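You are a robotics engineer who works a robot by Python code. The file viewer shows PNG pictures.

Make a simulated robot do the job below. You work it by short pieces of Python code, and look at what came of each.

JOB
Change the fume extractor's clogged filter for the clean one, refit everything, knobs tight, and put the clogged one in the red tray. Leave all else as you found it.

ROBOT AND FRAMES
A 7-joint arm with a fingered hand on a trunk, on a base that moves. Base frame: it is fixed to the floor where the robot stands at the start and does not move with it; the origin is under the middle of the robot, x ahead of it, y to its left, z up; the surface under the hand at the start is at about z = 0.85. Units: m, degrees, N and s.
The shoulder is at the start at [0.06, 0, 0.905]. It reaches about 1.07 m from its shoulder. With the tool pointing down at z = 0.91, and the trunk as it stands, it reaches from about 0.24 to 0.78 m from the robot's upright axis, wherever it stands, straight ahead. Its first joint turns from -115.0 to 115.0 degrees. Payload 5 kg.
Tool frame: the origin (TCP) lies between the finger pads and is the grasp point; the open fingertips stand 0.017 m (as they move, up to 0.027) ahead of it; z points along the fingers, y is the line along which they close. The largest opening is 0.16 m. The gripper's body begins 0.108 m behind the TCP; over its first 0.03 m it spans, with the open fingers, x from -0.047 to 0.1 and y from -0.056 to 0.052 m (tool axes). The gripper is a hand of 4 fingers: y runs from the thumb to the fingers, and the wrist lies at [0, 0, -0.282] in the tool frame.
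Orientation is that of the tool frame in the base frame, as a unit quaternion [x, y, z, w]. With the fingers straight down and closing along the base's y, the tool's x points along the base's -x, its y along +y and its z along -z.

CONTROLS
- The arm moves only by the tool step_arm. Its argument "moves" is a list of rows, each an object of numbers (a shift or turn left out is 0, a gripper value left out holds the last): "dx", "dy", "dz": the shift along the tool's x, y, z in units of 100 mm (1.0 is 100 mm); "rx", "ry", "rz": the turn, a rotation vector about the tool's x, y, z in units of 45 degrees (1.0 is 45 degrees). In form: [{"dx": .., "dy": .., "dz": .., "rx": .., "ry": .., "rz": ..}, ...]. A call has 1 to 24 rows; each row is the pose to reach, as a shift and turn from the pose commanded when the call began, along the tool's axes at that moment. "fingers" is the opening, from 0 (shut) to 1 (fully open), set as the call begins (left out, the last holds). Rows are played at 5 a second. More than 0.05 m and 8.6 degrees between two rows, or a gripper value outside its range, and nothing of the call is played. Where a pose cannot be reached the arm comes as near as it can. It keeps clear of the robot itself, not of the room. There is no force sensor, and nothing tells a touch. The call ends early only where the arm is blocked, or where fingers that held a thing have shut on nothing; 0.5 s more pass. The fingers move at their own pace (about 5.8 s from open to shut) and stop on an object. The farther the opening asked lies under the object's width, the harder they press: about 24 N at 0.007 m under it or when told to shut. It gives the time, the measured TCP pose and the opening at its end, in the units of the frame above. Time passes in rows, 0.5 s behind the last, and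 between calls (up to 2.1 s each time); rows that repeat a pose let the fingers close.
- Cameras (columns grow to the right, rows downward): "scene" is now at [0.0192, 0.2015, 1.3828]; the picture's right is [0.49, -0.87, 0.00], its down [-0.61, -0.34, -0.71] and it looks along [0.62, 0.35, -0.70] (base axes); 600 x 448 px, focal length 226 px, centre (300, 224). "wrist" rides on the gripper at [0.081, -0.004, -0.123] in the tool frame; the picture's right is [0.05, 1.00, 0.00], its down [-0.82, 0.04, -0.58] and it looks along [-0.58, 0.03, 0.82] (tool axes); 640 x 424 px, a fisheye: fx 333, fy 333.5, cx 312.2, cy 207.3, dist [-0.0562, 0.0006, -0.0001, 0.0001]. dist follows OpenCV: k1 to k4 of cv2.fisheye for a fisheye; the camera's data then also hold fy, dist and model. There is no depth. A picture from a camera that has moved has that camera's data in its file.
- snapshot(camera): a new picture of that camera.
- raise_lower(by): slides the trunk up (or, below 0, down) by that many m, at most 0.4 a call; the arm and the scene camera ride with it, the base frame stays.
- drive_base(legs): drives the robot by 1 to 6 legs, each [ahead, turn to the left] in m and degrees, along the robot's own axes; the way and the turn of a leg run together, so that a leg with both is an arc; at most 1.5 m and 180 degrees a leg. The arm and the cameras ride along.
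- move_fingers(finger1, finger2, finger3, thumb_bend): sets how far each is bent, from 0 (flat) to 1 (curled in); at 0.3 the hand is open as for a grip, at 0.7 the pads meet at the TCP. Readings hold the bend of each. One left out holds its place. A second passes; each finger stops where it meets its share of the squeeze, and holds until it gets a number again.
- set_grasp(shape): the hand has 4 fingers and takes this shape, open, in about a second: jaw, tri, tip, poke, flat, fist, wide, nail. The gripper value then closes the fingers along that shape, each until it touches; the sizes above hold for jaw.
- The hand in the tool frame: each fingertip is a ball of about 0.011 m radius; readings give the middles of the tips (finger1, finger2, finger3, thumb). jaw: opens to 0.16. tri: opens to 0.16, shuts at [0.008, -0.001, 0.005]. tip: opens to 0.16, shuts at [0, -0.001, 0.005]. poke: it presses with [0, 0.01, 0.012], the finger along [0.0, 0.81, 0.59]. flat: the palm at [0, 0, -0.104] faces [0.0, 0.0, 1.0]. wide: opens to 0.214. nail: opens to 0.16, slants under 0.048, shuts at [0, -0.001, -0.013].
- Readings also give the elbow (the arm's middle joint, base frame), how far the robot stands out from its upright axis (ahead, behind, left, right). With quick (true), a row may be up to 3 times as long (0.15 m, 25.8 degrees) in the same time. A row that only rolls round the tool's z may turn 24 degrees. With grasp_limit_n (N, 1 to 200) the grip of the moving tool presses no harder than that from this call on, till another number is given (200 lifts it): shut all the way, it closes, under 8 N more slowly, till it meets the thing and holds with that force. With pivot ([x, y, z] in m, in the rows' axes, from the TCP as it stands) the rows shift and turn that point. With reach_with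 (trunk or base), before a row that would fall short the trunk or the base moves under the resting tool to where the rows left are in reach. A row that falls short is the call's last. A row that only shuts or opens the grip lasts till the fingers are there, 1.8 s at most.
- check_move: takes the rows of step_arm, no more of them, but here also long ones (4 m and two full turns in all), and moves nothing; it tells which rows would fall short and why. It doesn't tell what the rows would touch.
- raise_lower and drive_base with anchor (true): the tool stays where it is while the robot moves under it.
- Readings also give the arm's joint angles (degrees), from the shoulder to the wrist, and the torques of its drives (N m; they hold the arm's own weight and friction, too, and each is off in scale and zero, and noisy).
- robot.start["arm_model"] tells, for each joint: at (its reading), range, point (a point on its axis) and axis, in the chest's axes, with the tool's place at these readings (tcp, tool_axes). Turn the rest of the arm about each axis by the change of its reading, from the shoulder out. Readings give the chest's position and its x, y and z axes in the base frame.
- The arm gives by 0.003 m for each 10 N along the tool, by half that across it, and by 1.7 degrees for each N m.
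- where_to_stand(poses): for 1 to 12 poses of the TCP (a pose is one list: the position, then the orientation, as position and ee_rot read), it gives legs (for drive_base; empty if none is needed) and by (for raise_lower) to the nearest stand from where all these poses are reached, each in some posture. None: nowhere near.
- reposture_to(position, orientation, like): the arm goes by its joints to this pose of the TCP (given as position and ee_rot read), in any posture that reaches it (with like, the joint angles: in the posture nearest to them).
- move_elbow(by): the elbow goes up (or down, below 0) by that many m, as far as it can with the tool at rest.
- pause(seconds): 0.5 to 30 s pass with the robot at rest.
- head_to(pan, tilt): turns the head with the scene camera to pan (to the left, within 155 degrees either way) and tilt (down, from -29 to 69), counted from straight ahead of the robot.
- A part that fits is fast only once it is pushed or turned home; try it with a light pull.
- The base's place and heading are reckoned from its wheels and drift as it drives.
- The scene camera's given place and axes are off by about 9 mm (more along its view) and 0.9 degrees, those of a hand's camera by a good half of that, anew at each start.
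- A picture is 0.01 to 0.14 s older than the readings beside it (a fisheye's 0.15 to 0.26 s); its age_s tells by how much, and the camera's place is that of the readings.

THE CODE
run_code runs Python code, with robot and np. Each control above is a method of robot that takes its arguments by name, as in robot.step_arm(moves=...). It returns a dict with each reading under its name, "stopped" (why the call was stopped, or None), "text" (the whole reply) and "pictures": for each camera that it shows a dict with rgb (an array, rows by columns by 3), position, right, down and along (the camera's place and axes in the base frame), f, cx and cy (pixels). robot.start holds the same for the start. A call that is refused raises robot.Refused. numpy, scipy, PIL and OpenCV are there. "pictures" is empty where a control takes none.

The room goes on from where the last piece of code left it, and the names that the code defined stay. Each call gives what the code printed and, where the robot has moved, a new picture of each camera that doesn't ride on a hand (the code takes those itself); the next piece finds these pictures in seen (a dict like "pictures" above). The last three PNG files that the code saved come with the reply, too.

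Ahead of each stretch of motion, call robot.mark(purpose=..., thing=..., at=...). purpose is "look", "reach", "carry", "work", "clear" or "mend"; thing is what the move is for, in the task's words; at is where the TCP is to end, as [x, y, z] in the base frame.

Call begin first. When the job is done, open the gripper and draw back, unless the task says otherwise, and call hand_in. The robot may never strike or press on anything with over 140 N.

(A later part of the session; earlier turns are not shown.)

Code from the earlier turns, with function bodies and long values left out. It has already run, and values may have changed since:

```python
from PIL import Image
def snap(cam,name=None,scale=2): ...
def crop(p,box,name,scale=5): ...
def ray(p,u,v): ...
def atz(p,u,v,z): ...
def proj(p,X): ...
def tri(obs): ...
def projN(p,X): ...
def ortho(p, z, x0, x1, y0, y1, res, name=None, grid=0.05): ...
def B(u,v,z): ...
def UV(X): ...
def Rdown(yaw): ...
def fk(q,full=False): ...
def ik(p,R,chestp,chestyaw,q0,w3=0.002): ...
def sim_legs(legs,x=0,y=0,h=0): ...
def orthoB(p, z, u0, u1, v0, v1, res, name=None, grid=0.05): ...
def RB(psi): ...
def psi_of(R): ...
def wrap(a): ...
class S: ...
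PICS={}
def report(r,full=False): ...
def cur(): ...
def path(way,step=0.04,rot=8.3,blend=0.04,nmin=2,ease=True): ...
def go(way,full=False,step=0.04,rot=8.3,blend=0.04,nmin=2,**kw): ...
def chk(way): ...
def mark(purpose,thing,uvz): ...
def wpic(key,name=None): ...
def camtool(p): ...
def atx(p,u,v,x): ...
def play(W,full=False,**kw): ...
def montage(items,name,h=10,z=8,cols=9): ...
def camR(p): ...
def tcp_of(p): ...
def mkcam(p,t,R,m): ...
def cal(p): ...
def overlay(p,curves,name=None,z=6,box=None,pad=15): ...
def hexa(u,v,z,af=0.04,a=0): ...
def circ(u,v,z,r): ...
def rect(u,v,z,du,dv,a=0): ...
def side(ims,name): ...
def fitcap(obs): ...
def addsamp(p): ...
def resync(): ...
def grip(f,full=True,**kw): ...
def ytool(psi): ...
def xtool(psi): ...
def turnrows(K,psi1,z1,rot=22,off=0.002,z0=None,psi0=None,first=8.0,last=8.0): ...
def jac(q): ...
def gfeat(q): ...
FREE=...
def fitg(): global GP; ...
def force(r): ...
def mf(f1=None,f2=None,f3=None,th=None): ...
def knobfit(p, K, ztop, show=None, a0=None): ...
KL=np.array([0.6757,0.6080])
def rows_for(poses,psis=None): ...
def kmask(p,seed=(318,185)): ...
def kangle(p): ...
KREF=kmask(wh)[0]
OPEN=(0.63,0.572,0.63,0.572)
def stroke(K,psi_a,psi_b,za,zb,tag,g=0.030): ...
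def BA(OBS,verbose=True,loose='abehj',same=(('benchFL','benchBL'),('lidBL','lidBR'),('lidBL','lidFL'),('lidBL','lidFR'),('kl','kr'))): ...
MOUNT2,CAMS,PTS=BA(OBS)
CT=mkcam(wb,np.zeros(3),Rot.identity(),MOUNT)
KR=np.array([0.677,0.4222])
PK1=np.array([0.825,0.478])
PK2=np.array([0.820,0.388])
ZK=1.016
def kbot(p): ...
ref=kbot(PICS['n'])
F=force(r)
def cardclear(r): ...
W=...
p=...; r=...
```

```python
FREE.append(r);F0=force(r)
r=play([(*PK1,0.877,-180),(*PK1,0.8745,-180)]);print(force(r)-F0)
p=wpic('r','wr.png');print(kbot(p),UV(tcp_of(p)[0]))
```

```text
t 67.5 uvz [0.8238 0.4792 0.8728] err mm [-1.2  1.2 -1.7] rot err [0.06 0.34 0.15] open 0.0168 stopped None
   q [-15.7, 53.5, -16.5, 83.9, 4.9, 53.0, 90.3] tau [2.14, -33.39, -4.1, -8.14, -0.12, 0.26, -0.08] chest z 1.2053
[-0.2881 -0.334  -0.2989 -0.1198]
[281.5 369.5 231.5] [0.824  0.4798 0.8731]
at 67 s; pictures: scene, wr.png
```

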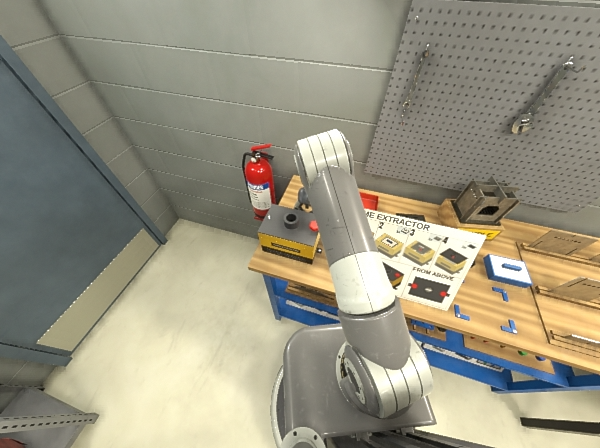

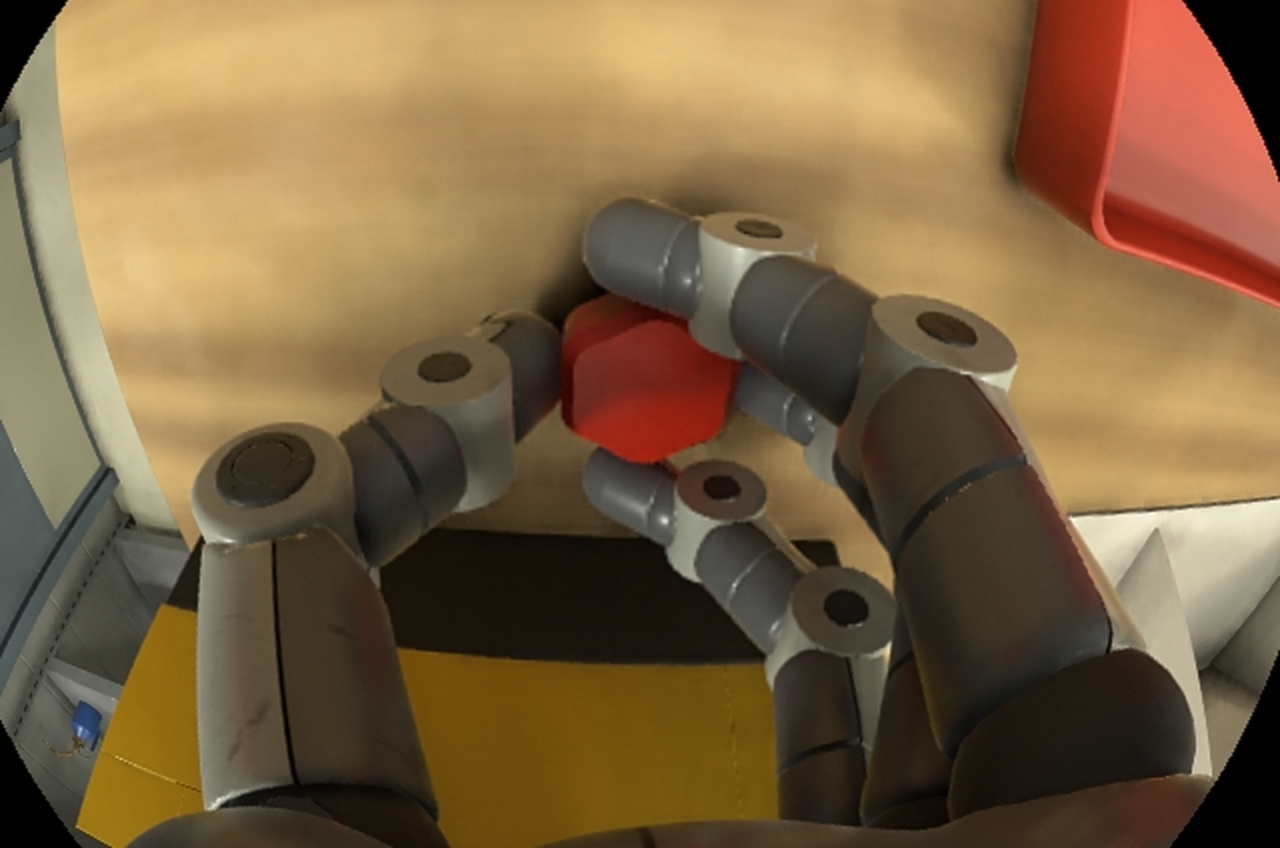

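```python
c=cal(PICS['r'])
print([ (z,UV(atz(c,417,270.5,z))) for z in(0.85,0.847,0.844)])
def touchdown(F0,zmin,step=0.002,thr=2.0):
    while True:
        c=cur();z=c[2]-step
        if z<zmin-1e-6: return False
        r=play([(c[0],c[1],z,c[3])]);d=force(r)-F0;print('   dF',np.round(d,1))
        if d[2]<-thr or r['stopped']: return True
ok=touchdown(F0,0.866)
print(ok,cur())
p=wpic('r2','wr.png');print(kbot(p),UV(tcp_of(p)[0]))
```

```text
[(0.85, array([0.7511, 0.4077, 0.85  ])), (0.847, array([0.748 , 0.4061, 0.847 ])), (0.844, array([0.7448, 0.4044, 0.844 ]))]
t 67.8 uvz [0.8244 0.4782 0.8736] err mm [-0.6  0.2  1.1] rot err [0.15 0.21 0.15] open 0.0168 stopped None
   q [-15.6, 53.6, -16.4, 83.9, 5.0, 52.8, 90.2] tau [1.79, -31.27, -4.94, -7.42, -0.19, 0.23, -0.11] chest z 1.2054
   dF [ 0.  -1.  -2.9 -0.1]
True [   0.825     0.478     0.8725 -180.    ]
[281.5 369.5 232.5] [0.8243 0.4785 0.8728]
at 68 s; pictures: scene, wr.png
```

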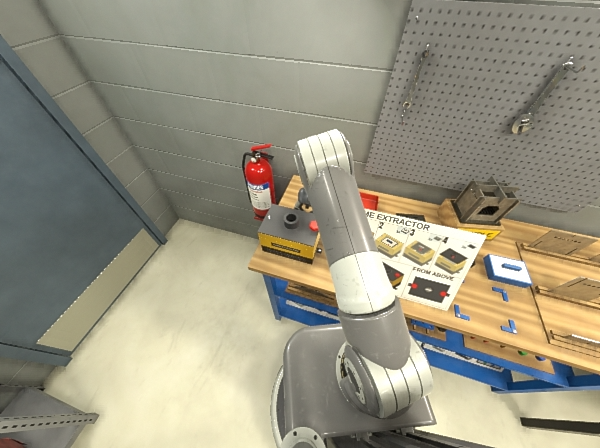

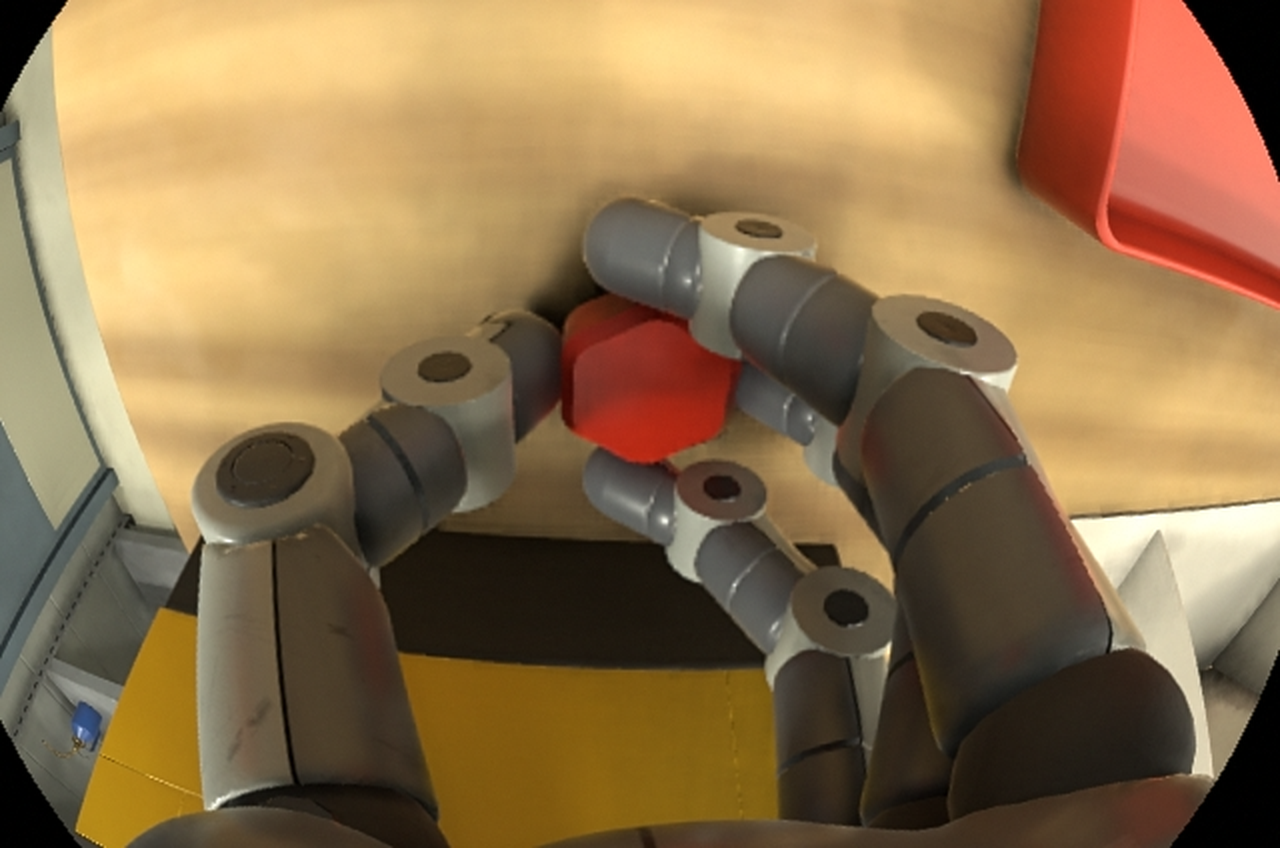

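```python
mark("clear","left knob",(*PK1,0.93))
r=grip(0.052/0.16)
p=wpic('s','ws.png')
t=np.array(r['fingertips'])
if t[1,1]>0.034 and t[3,1]<-0.033 and t[0,1]>0.015 and t[2,1]>0.015:
    mark("reach","right knob",(*KR,ZK))
    W=[(*PK1,0.880,-180)]
    r=go([(*PK1,1.085,-180),(0.70,0.435,1.085,-225),(*KR,1.055,-240)],True,step=0.035,blend=0.05)
    p=wpic('t','wt.png')
```

```text
t 69.3 uvz [0.8237 0.4769 0.8712] err mm [-1.3 -1.1 -1.3] rot err [0.06 0.34 0.15] open 0.0523 stopped None
   q [-15.6, 53.7, -16.4, 83.9, 5.1, 52.7, 90.2] tau [1.88, -33.24, -4.56, -8.41, -0.32, 0.31, -0.19] chest z 1.2054
   tips [[0.0296, 0.0356, 0.0056], [0.0, 0.0376, 0.007], [-0.0302, 0.0356, 0.0058], [0.0009, -0.0386, 0.0041]] bend [0.57, 0.56, 0.57, 0.57]
t 72.6 uvz [0.6751 0.4223 1.0554] err mm [-1.9  0.1  0.4] rot err [ 0.06  0.25 -0.05] open 0.0514 stopped None
   q [-39.3, 20.7, -38.1, 114.0, 0.6, 59.5, 148.7] tau [1.61, -20.1, -3.52, -9.03, -0.36, 0.49, -0.18] chest z 1.2054
   tips [[0.0296, 0.0356, 0.0056], [0.0008, 0.0374, 0.0066], [-0.0302, 0.0356, 0.0058], [0.0009, -0.0386, 0.0041]] bend [0.57, 0.57, 0.57, 0.57]
at 73 s; pictures: scene, ws.png, wt.png
```

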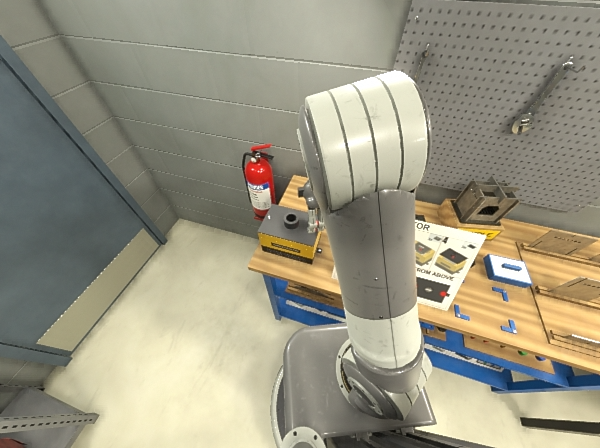

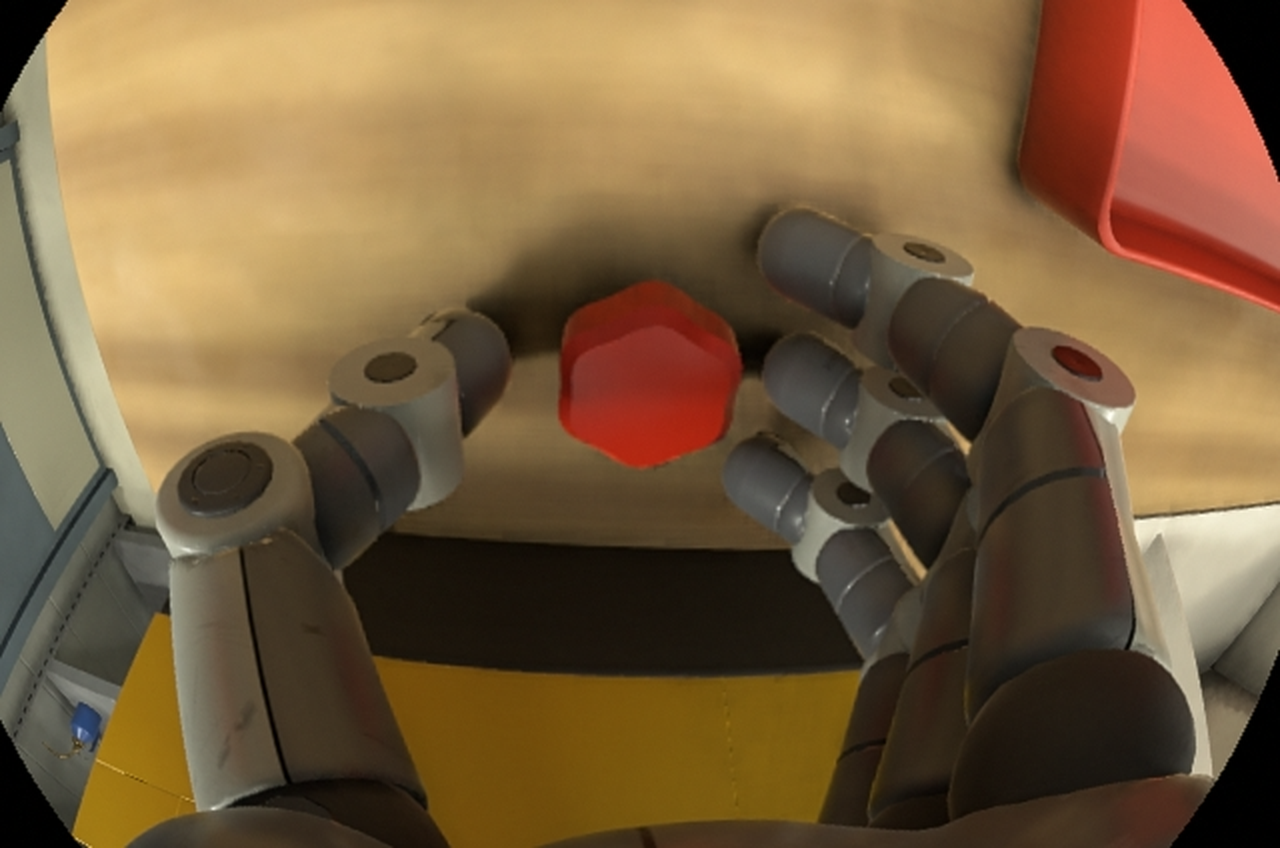

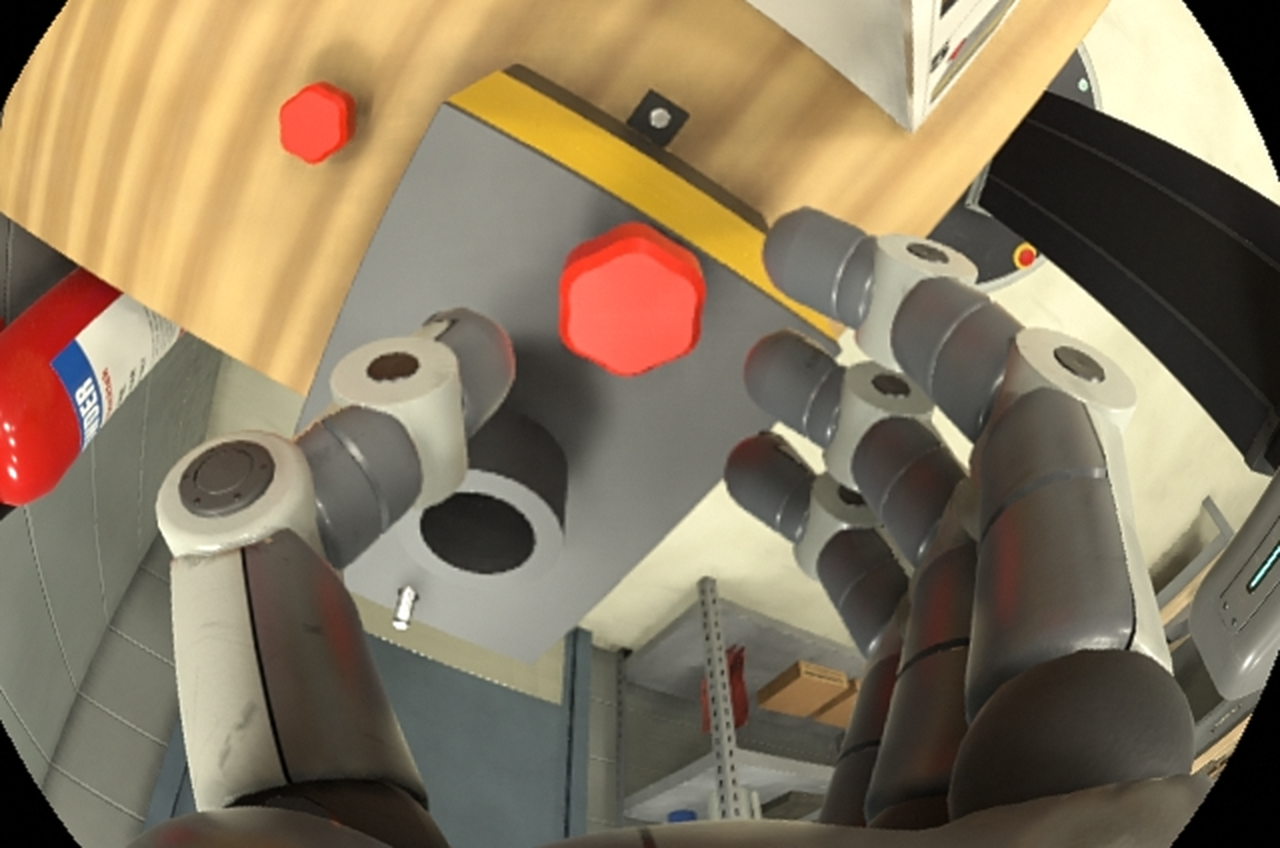

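```python
p=wpic('t');c=cal(p);addsamp(p);FREE.append(S.last);print(UV(tcp_of(p)[0]))
side([overlay(c,[hexa(*KR,1.014,0.038),hexa(*KR,1.004,0.038)],z=6,pad=20),overlay(c,[circ(*KL,0.991,0.003),circ(*KL,1.005,0.003)],z=12,pad=20)],'c0.png')
cc=kmask(p)[0];print('KR est',UV(atz(c,*cc,1.010)))
for k in 'bc': 
    pp=PICS[k];print(k,UV(atz(CAMS[k],*kmask(pp)[0],1.010)))
print('knob1',UV(atz(c,158.5,61,0.869)),UV(atz(cal(PICS['s']),*kmask(PICS['s'])[0],0.8685)))
print(kangle(p))
```

```text
[0.6753 0.4217 1.0556]
KR est [0.6734 0.4236 1.01  ]
b [0.6734 0.6076 1.01  ]
c [0.6757 0.6076 1.01  ]
knob1 [0.8209 0.475  0.869 ] [0.8246 0.4741 0.8685]
-0.22785749956389564
at 73 s; pictures: c0.png
```

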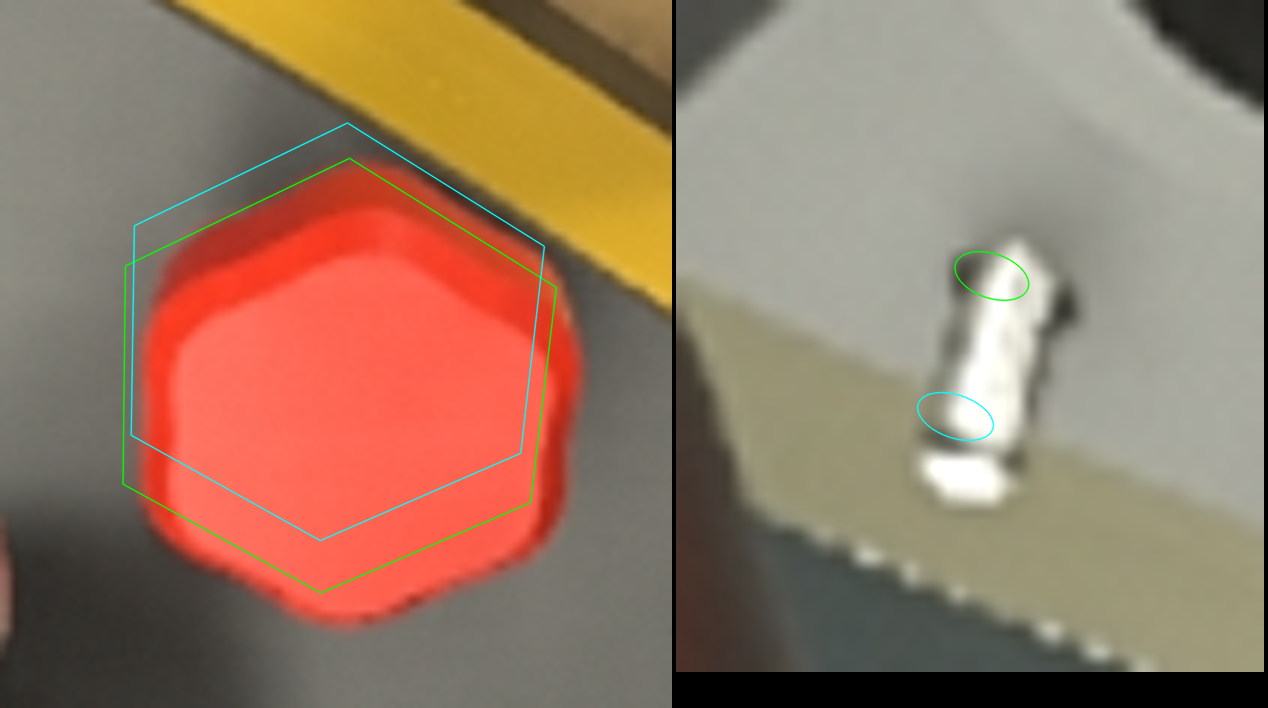

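```python
KR=np.array([0.6758,0.4231])
def koff(p,dz):
    # knob centre in bench axes relative to the TCP; dz = depth of the head's middle under the TCP
    X=atz(CT,*kmask(p)[0],dz);return X[0]*xtool(S.psi)+X[1]*ytool(S.psi),X[:2]
r=play([(*KR,1.045,-240),(*KR,1.03,-240),(*KR,1.02,-240),(*KR,ZK,-240)]);print(force(r))
p=wpic('u','wu.png');o,ot=koff(p,ZK-1.010);print(o,ot,kangle(p))
W=turnrows(KR,100,ZK+0.0015,off=0)
print(robot.check_move(moves=rows_for([(B(*w[:3]),RB(w[3])) for w in W],[w[3] for w in W]))['text'])
if np.linalg.norm(o)<0.002 and np.linalg.norm(force(r)[:3])<2.5:
    r=grip(0.0,grasp_limit_n=24);print(force(r))
    p=wpic('v','wv.png')
```

```text
t 73.7 uvz [0.677  0.4222 1.0156] err mm [ 1.2 -0.9 -0.4] rot err [0.15 0.18 0.1 ] open 0.0514 stopped None
   q [-37.5, 24.6, -36.2, 115.6, 5.9, 53.8, 147.6] tau [1.34, -21.73, -4.72, -7.6, -0.04, 0.32, -0.12] chest z 1.2054
[-0.1903  0.1087  0.5443 -0.0569]
[ 0.0002 -0.0008] [0.0008 0.0002] 0.06210044759592493
every row is in reach
fingertips at the last pose, as now bent (base frame): [[0.481, 0.579, 1.012], [0.466, 0.605, 1.011], [0.452, 0.631, 1.012], [0.532, 0.642, 1.013]]
t 76.4 uvz [0.6782 0.4238 1.0163] err mm [2.4 0.7 0.3] rot err [0.15 0.18 0.1 ] open 0.0233 stopped None
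   q [-37.4, 24.7, -36.1, 115.3, 6.0, 53.9, 147.5] tau [2.3, -19.4, -5.04, -4.87, -0.74, 1.25, -0.14] chest z 1.2054
   tips [[0.0296, 0.0008, 0.0015], [-0.0003, 0.03, 0.0058], [-0.0308, -0.0002, 0.0017], [0.0004, -0.026, 0.0032]] bend [0.74, 0.6, 0.74, 0.61]
[-3.8834 -3.7975 -0.8946 -0.0302]
at 76 s; pictures: scene, wu.png, wv.png
```

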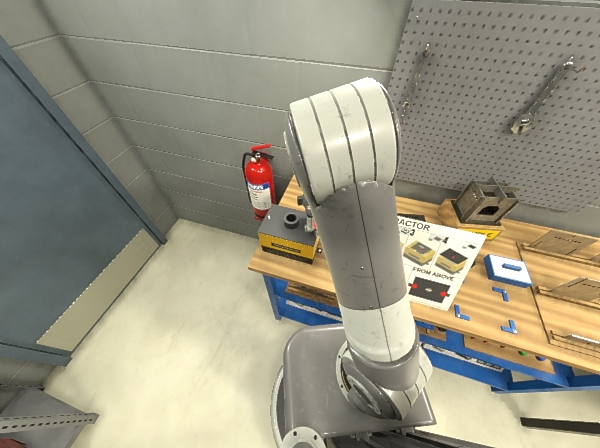

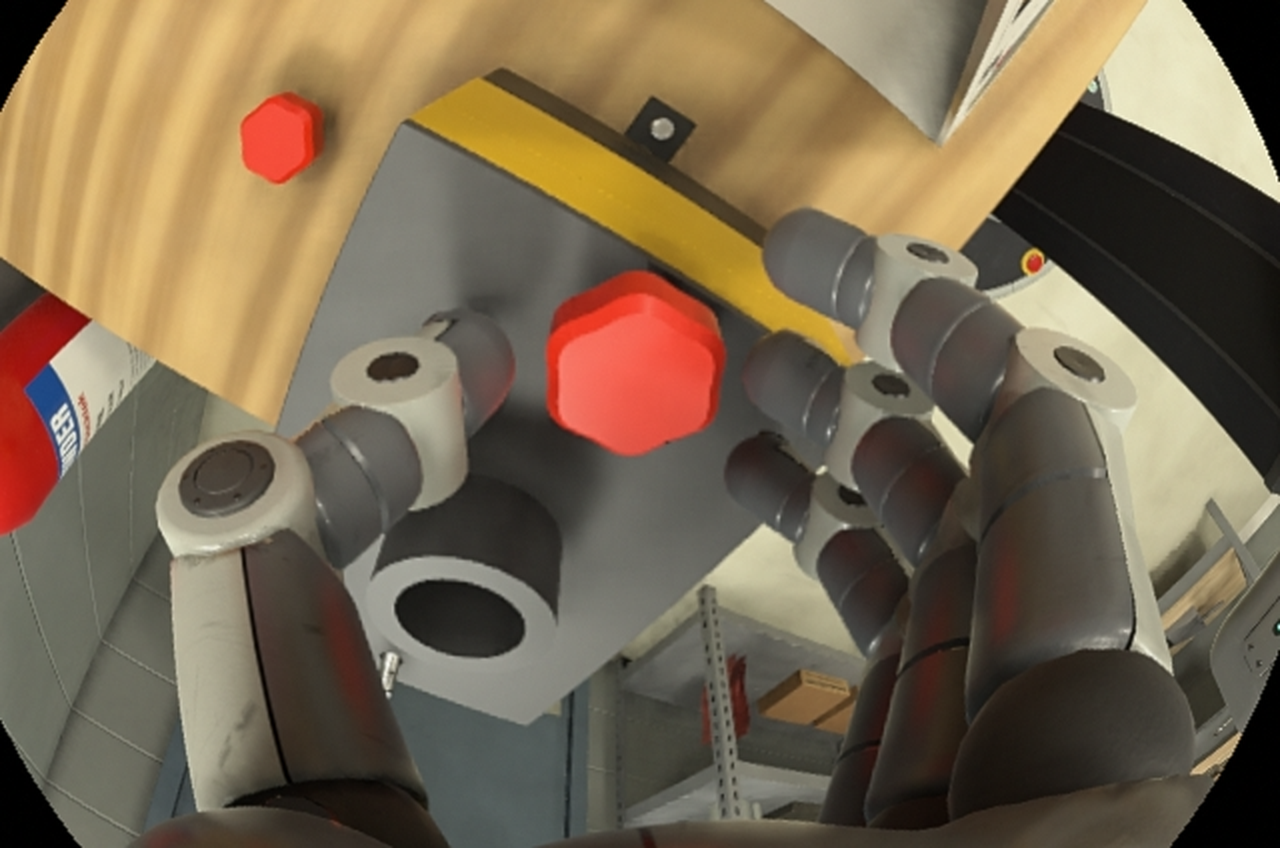

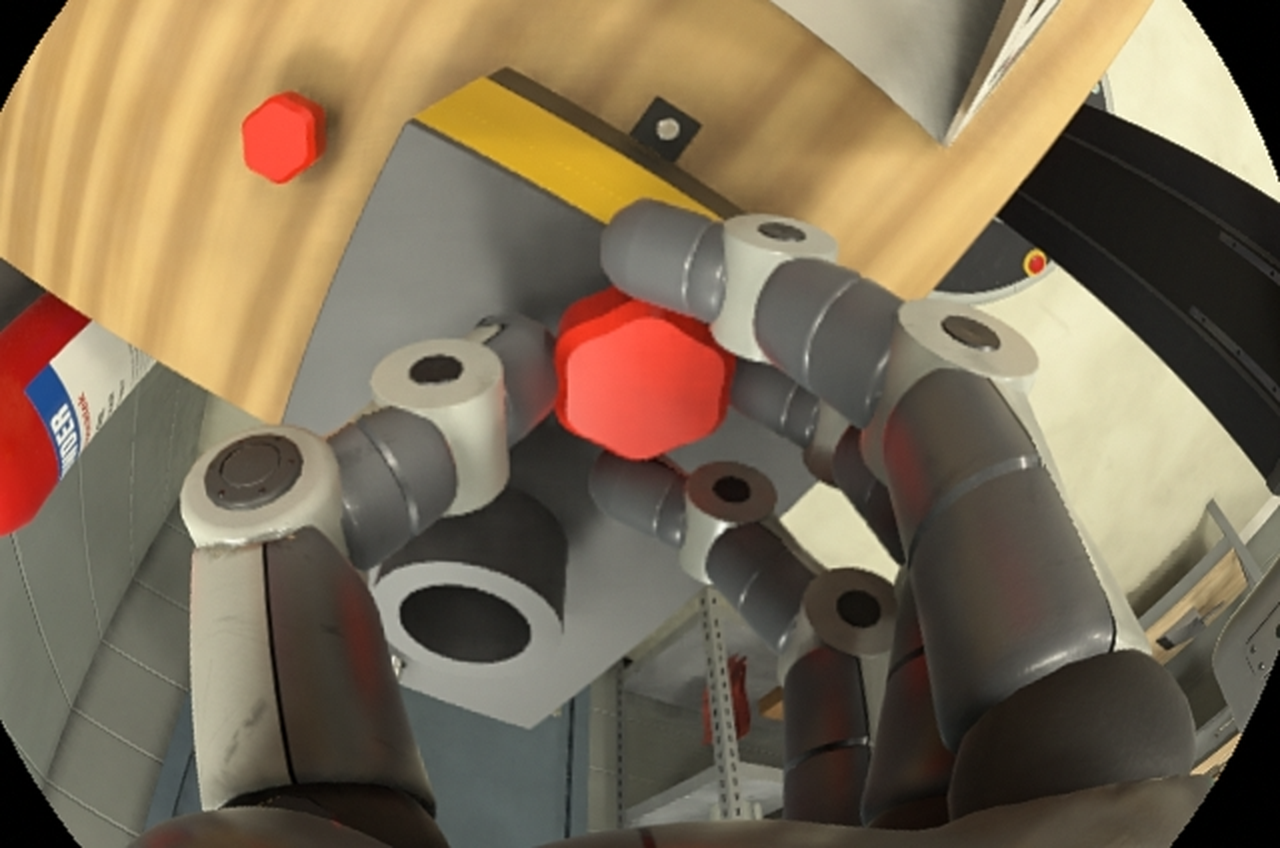

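```python
KR=np.array([0.6759,0.4228])
def stroke(K,psi_a,psi_b,za,zb,tag,lim=16,rot=23):
    r=mf(*OPEN)
    r=play(turnrows(K,psi_a,za,off=0,rot=23))
    if r['stopped']: return None
    p=wpic(tag+'o');c,a,_=kmask(p);ang=kangle(p);print('   knob px',c,a,ang,'F',np.round(force(r),1));FREE.append(r)
    if np.linalg.norm(c-KREF)>8 or abs(ang)>9: print('knob off');Image.fromarray(p['rgb']).save('bad.png');return None
    r=grip(0.0,grasp_limit_n=lim);p=wpic(tag+'g');print('   gripped',kbot(p),np.round(force(r),1))
    r=play(turnrows(K,psi_b,zb,off=0,rot=rot),True);F=force(r);print('   F',np.round(F,1))
    p=wpic(tag,'w_end.png');print('   tcp',UV(tcp_of(p)[0]),kbot(p))
    return None if r['stopped'] else F
mark("work","right knob",(*KR,ZK+0.0015))
r=play(turnrows(KR,100,ZK+0.0015,off=0),True);print(force(r),cardclear(r))
p=wpic('R1','w_r1.png');print(kbot(p))
if not r['stopped']:
    F=stroke(KR,-260,100,ZK+0.001,ZK+0.004,'R2')
```

```text
t 80.2 uvz [0.6792 0.4218 1.0182] err mm [ 3.3 -1.   0.7] rot err [0.01 0.16 0.03] open 0.0203 stopped None
   q [21.9, 23.9, 33.5, 115.2, -32.2, 53.7, -159.8] tau [1.0, -20.16, 3.59, -5.8, 0.34, 1.7, -0.26] chest z 1.2054
   tips [[0.0305, -0.0034, 0.0022], [0.0, 0.0296, 0.0079], [-0.0299, -0.0029, 0.0009], [0.0004, -0.026, 0.0032]] bend [0.75, 0.6, 0.75, 0.62]
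[-6.1267 -0.9014  2.6759  0.1477] 0.11174404847885692
[271.5 368.5 228.5]
t 81.5 uvz [0.6763 0.4235 1.0185] err mm [0.4 0.7 1. ] rot err [ 0.01  0.16 -0.07] open 0.0534 stopped None
   q [21.8, 23.9, 33.5, 115.4, -32.2, 53.6, -159.5] tau [1.99, -21.55, 1.79, -7.57, -0.02, 0.4, -0.1] chest z 1.2062
   tips [[0.0309, 0.022, 0.0059], [-0.0005, 0.0374, 0.0062], [-0.0303, 0.0233, 0.0065], [0.0006, -0.039, 0.0033]] bend [0.64, 0.57, 0.64, 0.57]
   F [-0.6 -0.1  0.4 -0.1]
t 85.4 uvz [0.6751 0.4224 1.0171] err mm [-0.8 -0.4  0.1] rot err [0.01 0.16 0.03] open 0.0551 stopped None
   q [-41.3, 25.8, -40.8, 115.5, 8.5, 54.8, 165.0] tau [1.86, -20.55, -4.4, -7.8, -0.32, 0.38, -0.12] chest z 1.2062
   knob px [316.4568 183.2698] 6847.5 -2.0708364910615358 F [-0.3 -0.1 -0.3  0. ]
t 86.0 uvz [0.6748 0.4227 1.0169] err mm [-1.1 -0.1 -0.1] rot err [-0.22  0.26  0.29] open 0.0327 stopped None
   q [-41.3, 25.8, -40.7, 115.5, 8.4, 54.8, 164.9] tau [1.79, -20.46, -5.17, -8.77, -0.37, 0.17, -0.13] chest z 1.2062
   tips [[0.0303, 0.0174, 0.0064], [-0.0002, 0.0299, 0.0064], [-0.0302, 0.0184, 0.0065], [0.0003, -0.0324, 0.0034]] bend [0.66, 0.6, 0.66, 0.59]
   gripped [271.5 363.5 229.5] [ 0.7 -0.2  0.9  0. ]
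t 90.1 uvz [0.6779 0.4233 1.0185] err mm [ 2.   0.5 -1.5] rot err [-0.16  0.01  0.44] open 0.0175 stopped None
   q [21.8, 23.7, 33.3, 115.3, -32.1, 53.7, -160.4] tau [0.23, -22.77, 2.91, -8.57, 0.3, 1.03, -0.06] chest z 1.2054
   tips [[0.0299, 0.0001, 0.0032], [0.0, 0.0283, 0.0071], [-0.0302, -0.0001, 0.0029], [0.0, -0.0271, 0.004]] bend [0.74, 0.61, 0.74, 0.63]
   F [-3.2  0.2  6.4 -0.1]
   tcp [0.6782 0.4229 1.0179] [270.5 366.5 229.5]
at 90 s; pictures: scene, w_r1.png, w_end.png
```

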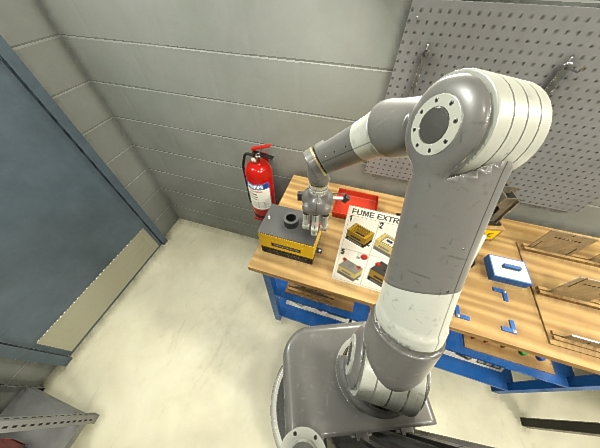

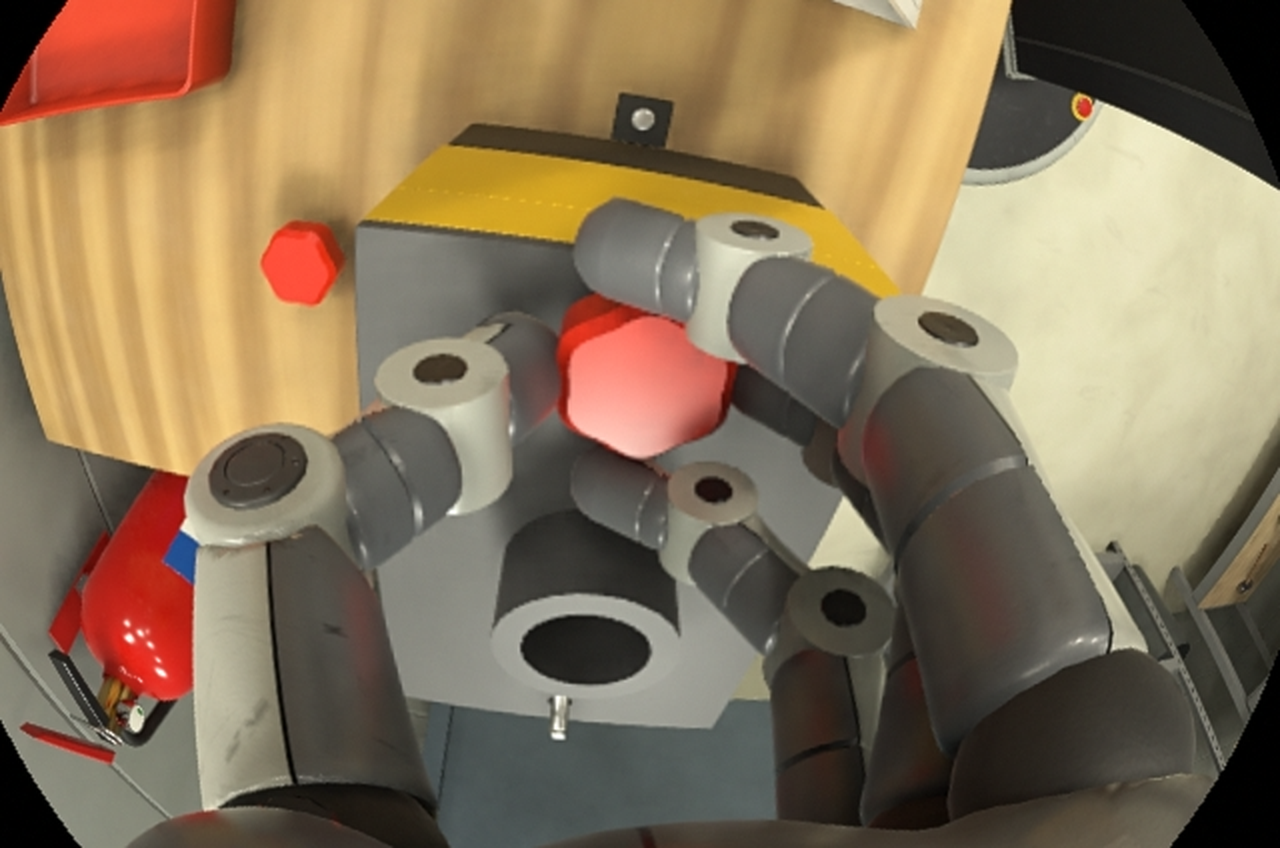

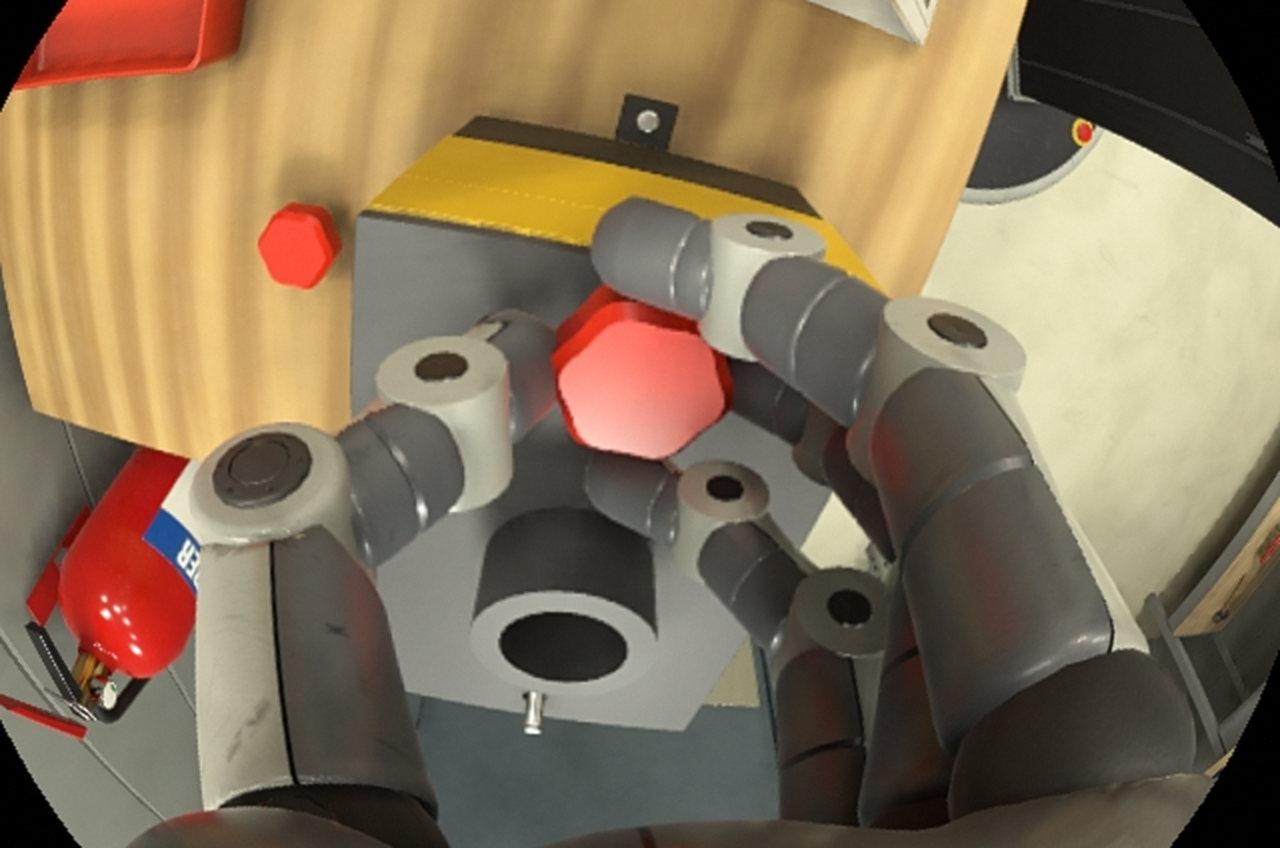

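```python
def shut(lim,n=7):
    r=play([cur()]*n,True,fingers=0.0,grasp_limit_n=lim);print('   F',np.round(force(r),1));return r
def stroke(K,lim_a,psi_b,za,zb,tag,lim=16,rot=23,last=8.0):
    r=mf(*OPEN)
    p=wpic(tag+'r');flat=S.psi+kangle(p)
    psi_a=flat+60*(np.ceil((lim_a-flat)/60) if lim_a<psi_b else np.floor((lim_a-flat)/60));print('   flats',flat,'->',psi_a)
    r=play(turnrows(K,psi_a,za,off=0,rot=23))
    if r['stopped']: return None
    p=wpic(tag+'o');c,a,_=kmask(p);ang=kangle(p);print('   knob px',c,a,ang,'F',np.round(force(r),1));FREE.append(r)
    if np.linalg.norm(c-KREF)>8 or abs(ang)>9: print('knob off');Image.fromarray(p['rgb']).save('bad.png');return None
    r=shut(lim);p=wpic(tag+'g');print('   gripped',kbot(p))
    r=play(turnrows(K,psi_b,zb,off=0,rot=rot,last=last),True);F=force(r);print('   F',np.round(F,1))
    p=wpic(tag,'w_end.png');print('   tcp',UV(tcp_of(p)[0]),kbot(p))
    return None if r['stopped'] else F
F=stroke(KR,-262,106,ZK+0.002,ZK+0.0058,'R3')
```

```text
t 91.3 uvz [0.6758 0.4224 1.0204] err mm [-0.1 -0.4  0.4] rot err [-0.15  0.17  0.03] open 0.0481 stopped None
   q [21.7, 23.5, 33.4, 115.3, -31.9, 54.1, -160.2] tau [1.99, -20.67, 1.24, -7.87, -0.09, 0.38, -0.21] chest z 1.2047
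   tips [[0.0302, 0.0159, 0.0048], [-0.0001, 0.037, 0.0069], [-0.0304, 0.0178, 0.0049], [0.0004, -0.039, 0.0039]] bend [0.68, 0.57, 0.67, 0.57]
   F [-0.2 -0.3 -0.3 -0. ]
   flats 121.53817146808206 -> -238.46182853191794
t 95.1 uvz [0.676  0.4232 1.0185] err mm [0.1 0.4 0.5] rot err [ 0.22  0.27 -0.25] open 0.0553 stopped None
   q [-36.7, 24.1, -35.2, 115.5, 5.2, 53.9, 146.9] tau [2.52, -20.67, -4.19, -7.96, -0.27, 0.33, -0.06] chest z 1.2047
   knob px [317.777  182.7511] 6811.0 -2.9741803100649293 F [ 0.1 -0.4 -0.2 -0.1]
t 97.0 uvz [0.6764 0.4248 1.0165] err mm [ 0.5  2.  -1.5] rot err [0.2  0.43 0.26] open 0.0206 stopped None
   q [-36.6, 24.2, -35.1, 115.4, 5.2, 53.9, 146.6] tau [2.37, -20.75, -4.19, -6.0, -0.55, 1.17, -0.14] chest z 1.2046
   tips [[0.0306, 0.0045, 0.0044], [0.0003, 0.0296, 0.0063], [-0.0297, 0.0014, 0.0032], [0.0001, -0.028, 0.0046]] bend [0.72, 0.6, 0.73, 0.62]
   F [-3.6 -2.5  1.2  0. ]
   gripped [262.5 364.5 230.5]
t 100.9 uvz [0.6782 0.4235 1.0195] err mm [ 2.3  0.7 -2.3] rot err [ 0.25  0.24 -0.07] open 0.0198 stopped None
   q [22.7, 23.9, 34.4, 115.2, -32.3, 54.0, -165.9] tau [1.6, -22.86, 3.2, -7.81, 0.47, 1.46, -0.09] chest z 1.2056
   tips [[0.0302, 0.0032, 0.004], [0.0003, 0.0296, 0.0063], [-0.0301, -0.0023, 0.0029], [0.0003, -0.0281, 0.0039]] bend [0.73, 0.6, 0.74, 0.62]
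   F [-4.7 -0.8  7.5 -0.1]
   tcp [0.6773 0.4233 1.0192] [270.5 368.5 228.5]
at 101 s; pictures: scene, w_end.png
```

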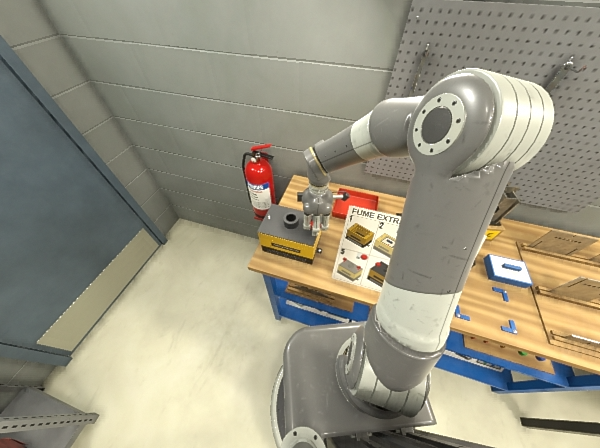

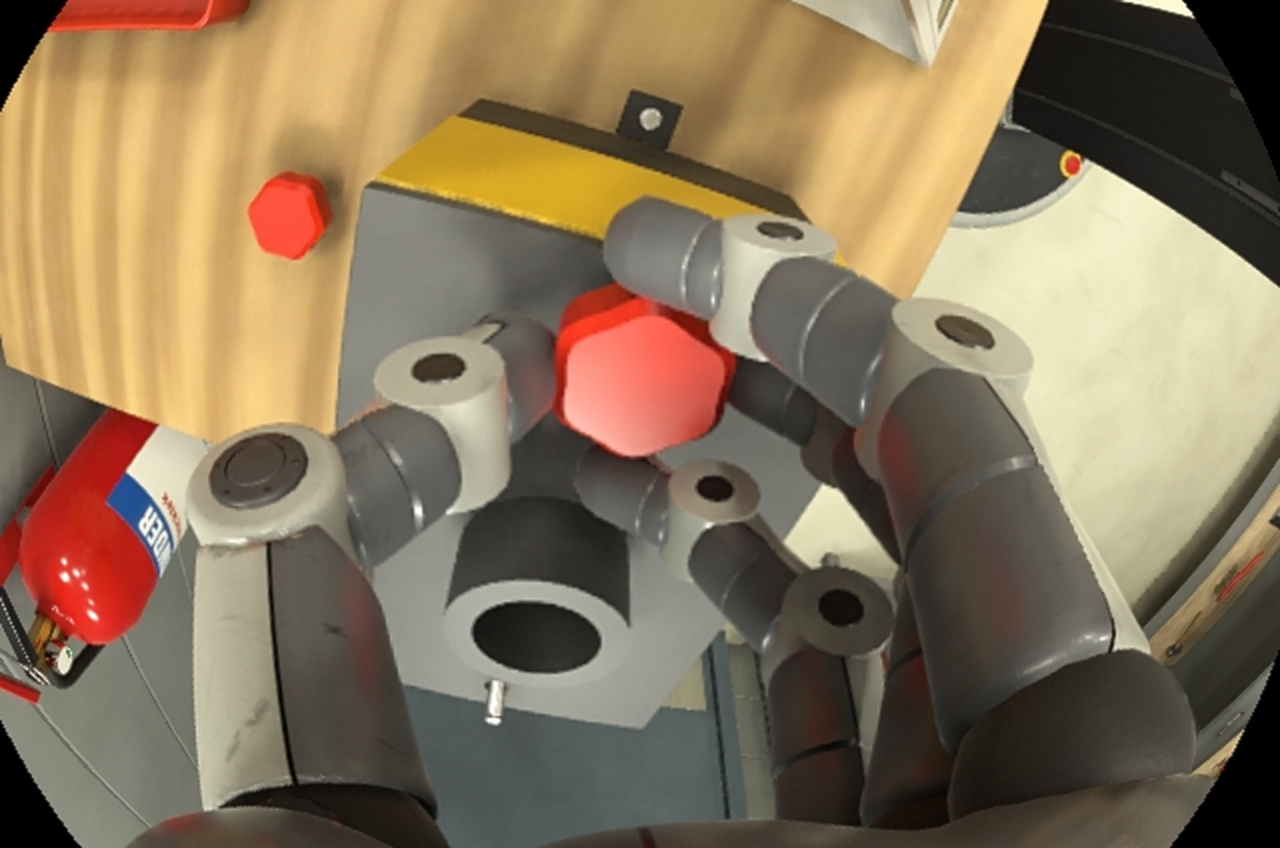

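```python
F=stroke(KR,-263,0,ZK+0.003,ZK+0.0068,'R4')
if F is not None and F[2]<3.5:
    ref=kbot(PICS['R4'])
    mark("carry","right knob",(*PK2,0.875))
    r=play([(*KR,1.0255,0),(*KR,1.0285,0)]);F=force(r);print(F)
    p=wpic('o2');print(kbot(p))
    if F[2]<5 and abs(kbot(p)[2]-ref[2])<3:
        r=play([(*KR,1.033,0),(*KR,1.040,0),(*KR,1.048,0),(*KR,1.056,0)],True);print(force(r))
        p=wpic('p2','wp.png');print(kbot(p))
```

```text
t 102.2 uvz [0.6754 0.4229 1.0207] err mm [-0.5  0.1 -1.1] rot err [ 0.17  0.16 -0.07] open 0.0529 stopped None
   q [22.8, 23.5, 34.5, 115.4, -32.2, 54.1, -165.9] tau [2.22, -21.26, 1.77, -8.18, -0.18, 0.37, 0.0] chest z 1.2067
   tips [[0.0306, 0.0219, 0.006], [-0.0001, 0.0366, 0.0061], [-0.0302, 0.0155, 0.0051], [-0.0005, -0.0388, 0.0039]] bend [0.64, 0.57, 0.68, 0.57]
   F [ 0.1 -0.3  1.  -0.1]
   flats 100.13429444304835 -> -259.86570555695164
t 106.3 uvz [0.6758 0.4232 1.0192] err mm [-0.1  0.4  0.2] rot err [ 0.25  0.06 -0.1 ] open 0.0547 stopped None
   q [-42.3, 25.6, -42.0, 115.6, 9.0, 55.1, 164.3] tau [1.8, -20.41, -4.59, -7.52, -0.27, 0.32, -0.17] chest z 1.2051
   knob px [316.0853 182.3559] 6849.0 2.0099405988565486 F [-0.2 -0.1 -0.8  0. ]
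t 108.1 uvz [0.6774 0.4245 1.0179] err mm [ 1.5  1.7 -1.1] rot err [0.17 0.15 0.15] open 0.0228 stopped None
   q [-42.1, 25.8, -41.9, 115.4, 9.0, 55.1, 164.0] tau [1.63, -21.06, -4.45, -6.08, -0.38, 1.2, -0.16] chest z 1.2051
   tips [[0.0304, 0.0041, 0.0037], [0.0, 0.0284, 0.005], [-0.0302, 0.0048, 0.0037], [-0.0001, -0.0283, 0.0027]] bend [0.73, 0.61, 0.73, 0.61]
   F [-4.  -1.4  1.6  0. ]
   gripped [267.5 365.5 230.5]
t 111.1 uvz [0.6765 0.42   1.0238] err mm [ 0.6 -2.8  1. ] rot err [-0.15  0.49  0.26] open 0.0207 stopped None
   q [4.1, 20.4, 12.2, 115.1, -19.8, 52.9, -70.3] tau [0.38, -23.52, 1.39, -9.08, 0.49, -0.07, -0.15] chest z 1.2063
   tips [[0.0302, 0.0024, 0.0023], [-0.0001, 0.0302, 0.0077], [-0.0296, 0.0025, 0.0029], [0.0005, -0.0266, 0.0029]] bend [0.73, 0.6, 0.73, 0.62]
   F [-0.1  3.6  1.8 -0. ]
   tcp [0.6765 0.4203 1.0235] [277.5 369.5 230.5]
t 111.7 uvz [0.6766 0.4196 1.027 ] err mm [ 0.7 -3.2 -1.5] rot err [0.06 0.34 0.04] open 0.0204 stopped None
   q [4.1, 19.9, 12.3, 115.1, -19.8, 53.5, -70.6] tau [0.56, -22.43, 2.47, -9.24, 0.46, 0.41, -0.2] chest z 1.2063
[-1.7971  3.438   3.0448  0.086 ]
[277.5 369.5 230.5]
t 113.0 uvz [0.6755 0.4226 1.0553] err mm [-0.4 -0.2 -0.7] rot err [0.15 0.21 0.04] open 0.0203 stopped None
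   q [4.3, 17.3, 12.7, 113.8, -20.1, 57.9, -72.4] tau [1.97, -21.88, -0.06, -8.91, -0.18, 0.3, -0.2] chest z 1.2063
   tips [[0.0297, 0.0025, 0.004], [0.0, 0.0306, 0.0064], [-0.0304, 0.0003, 0.0035], [0.0005, -0.0266, 0.0029]] bend [0.73, 0.6, 0.74, 0.62]
[-0.3123 -0.0907  2.0652  0.0553]
[278.5 369.5 236.5]
at 113 s; pictures: scene, w_end.png, wp.png
```

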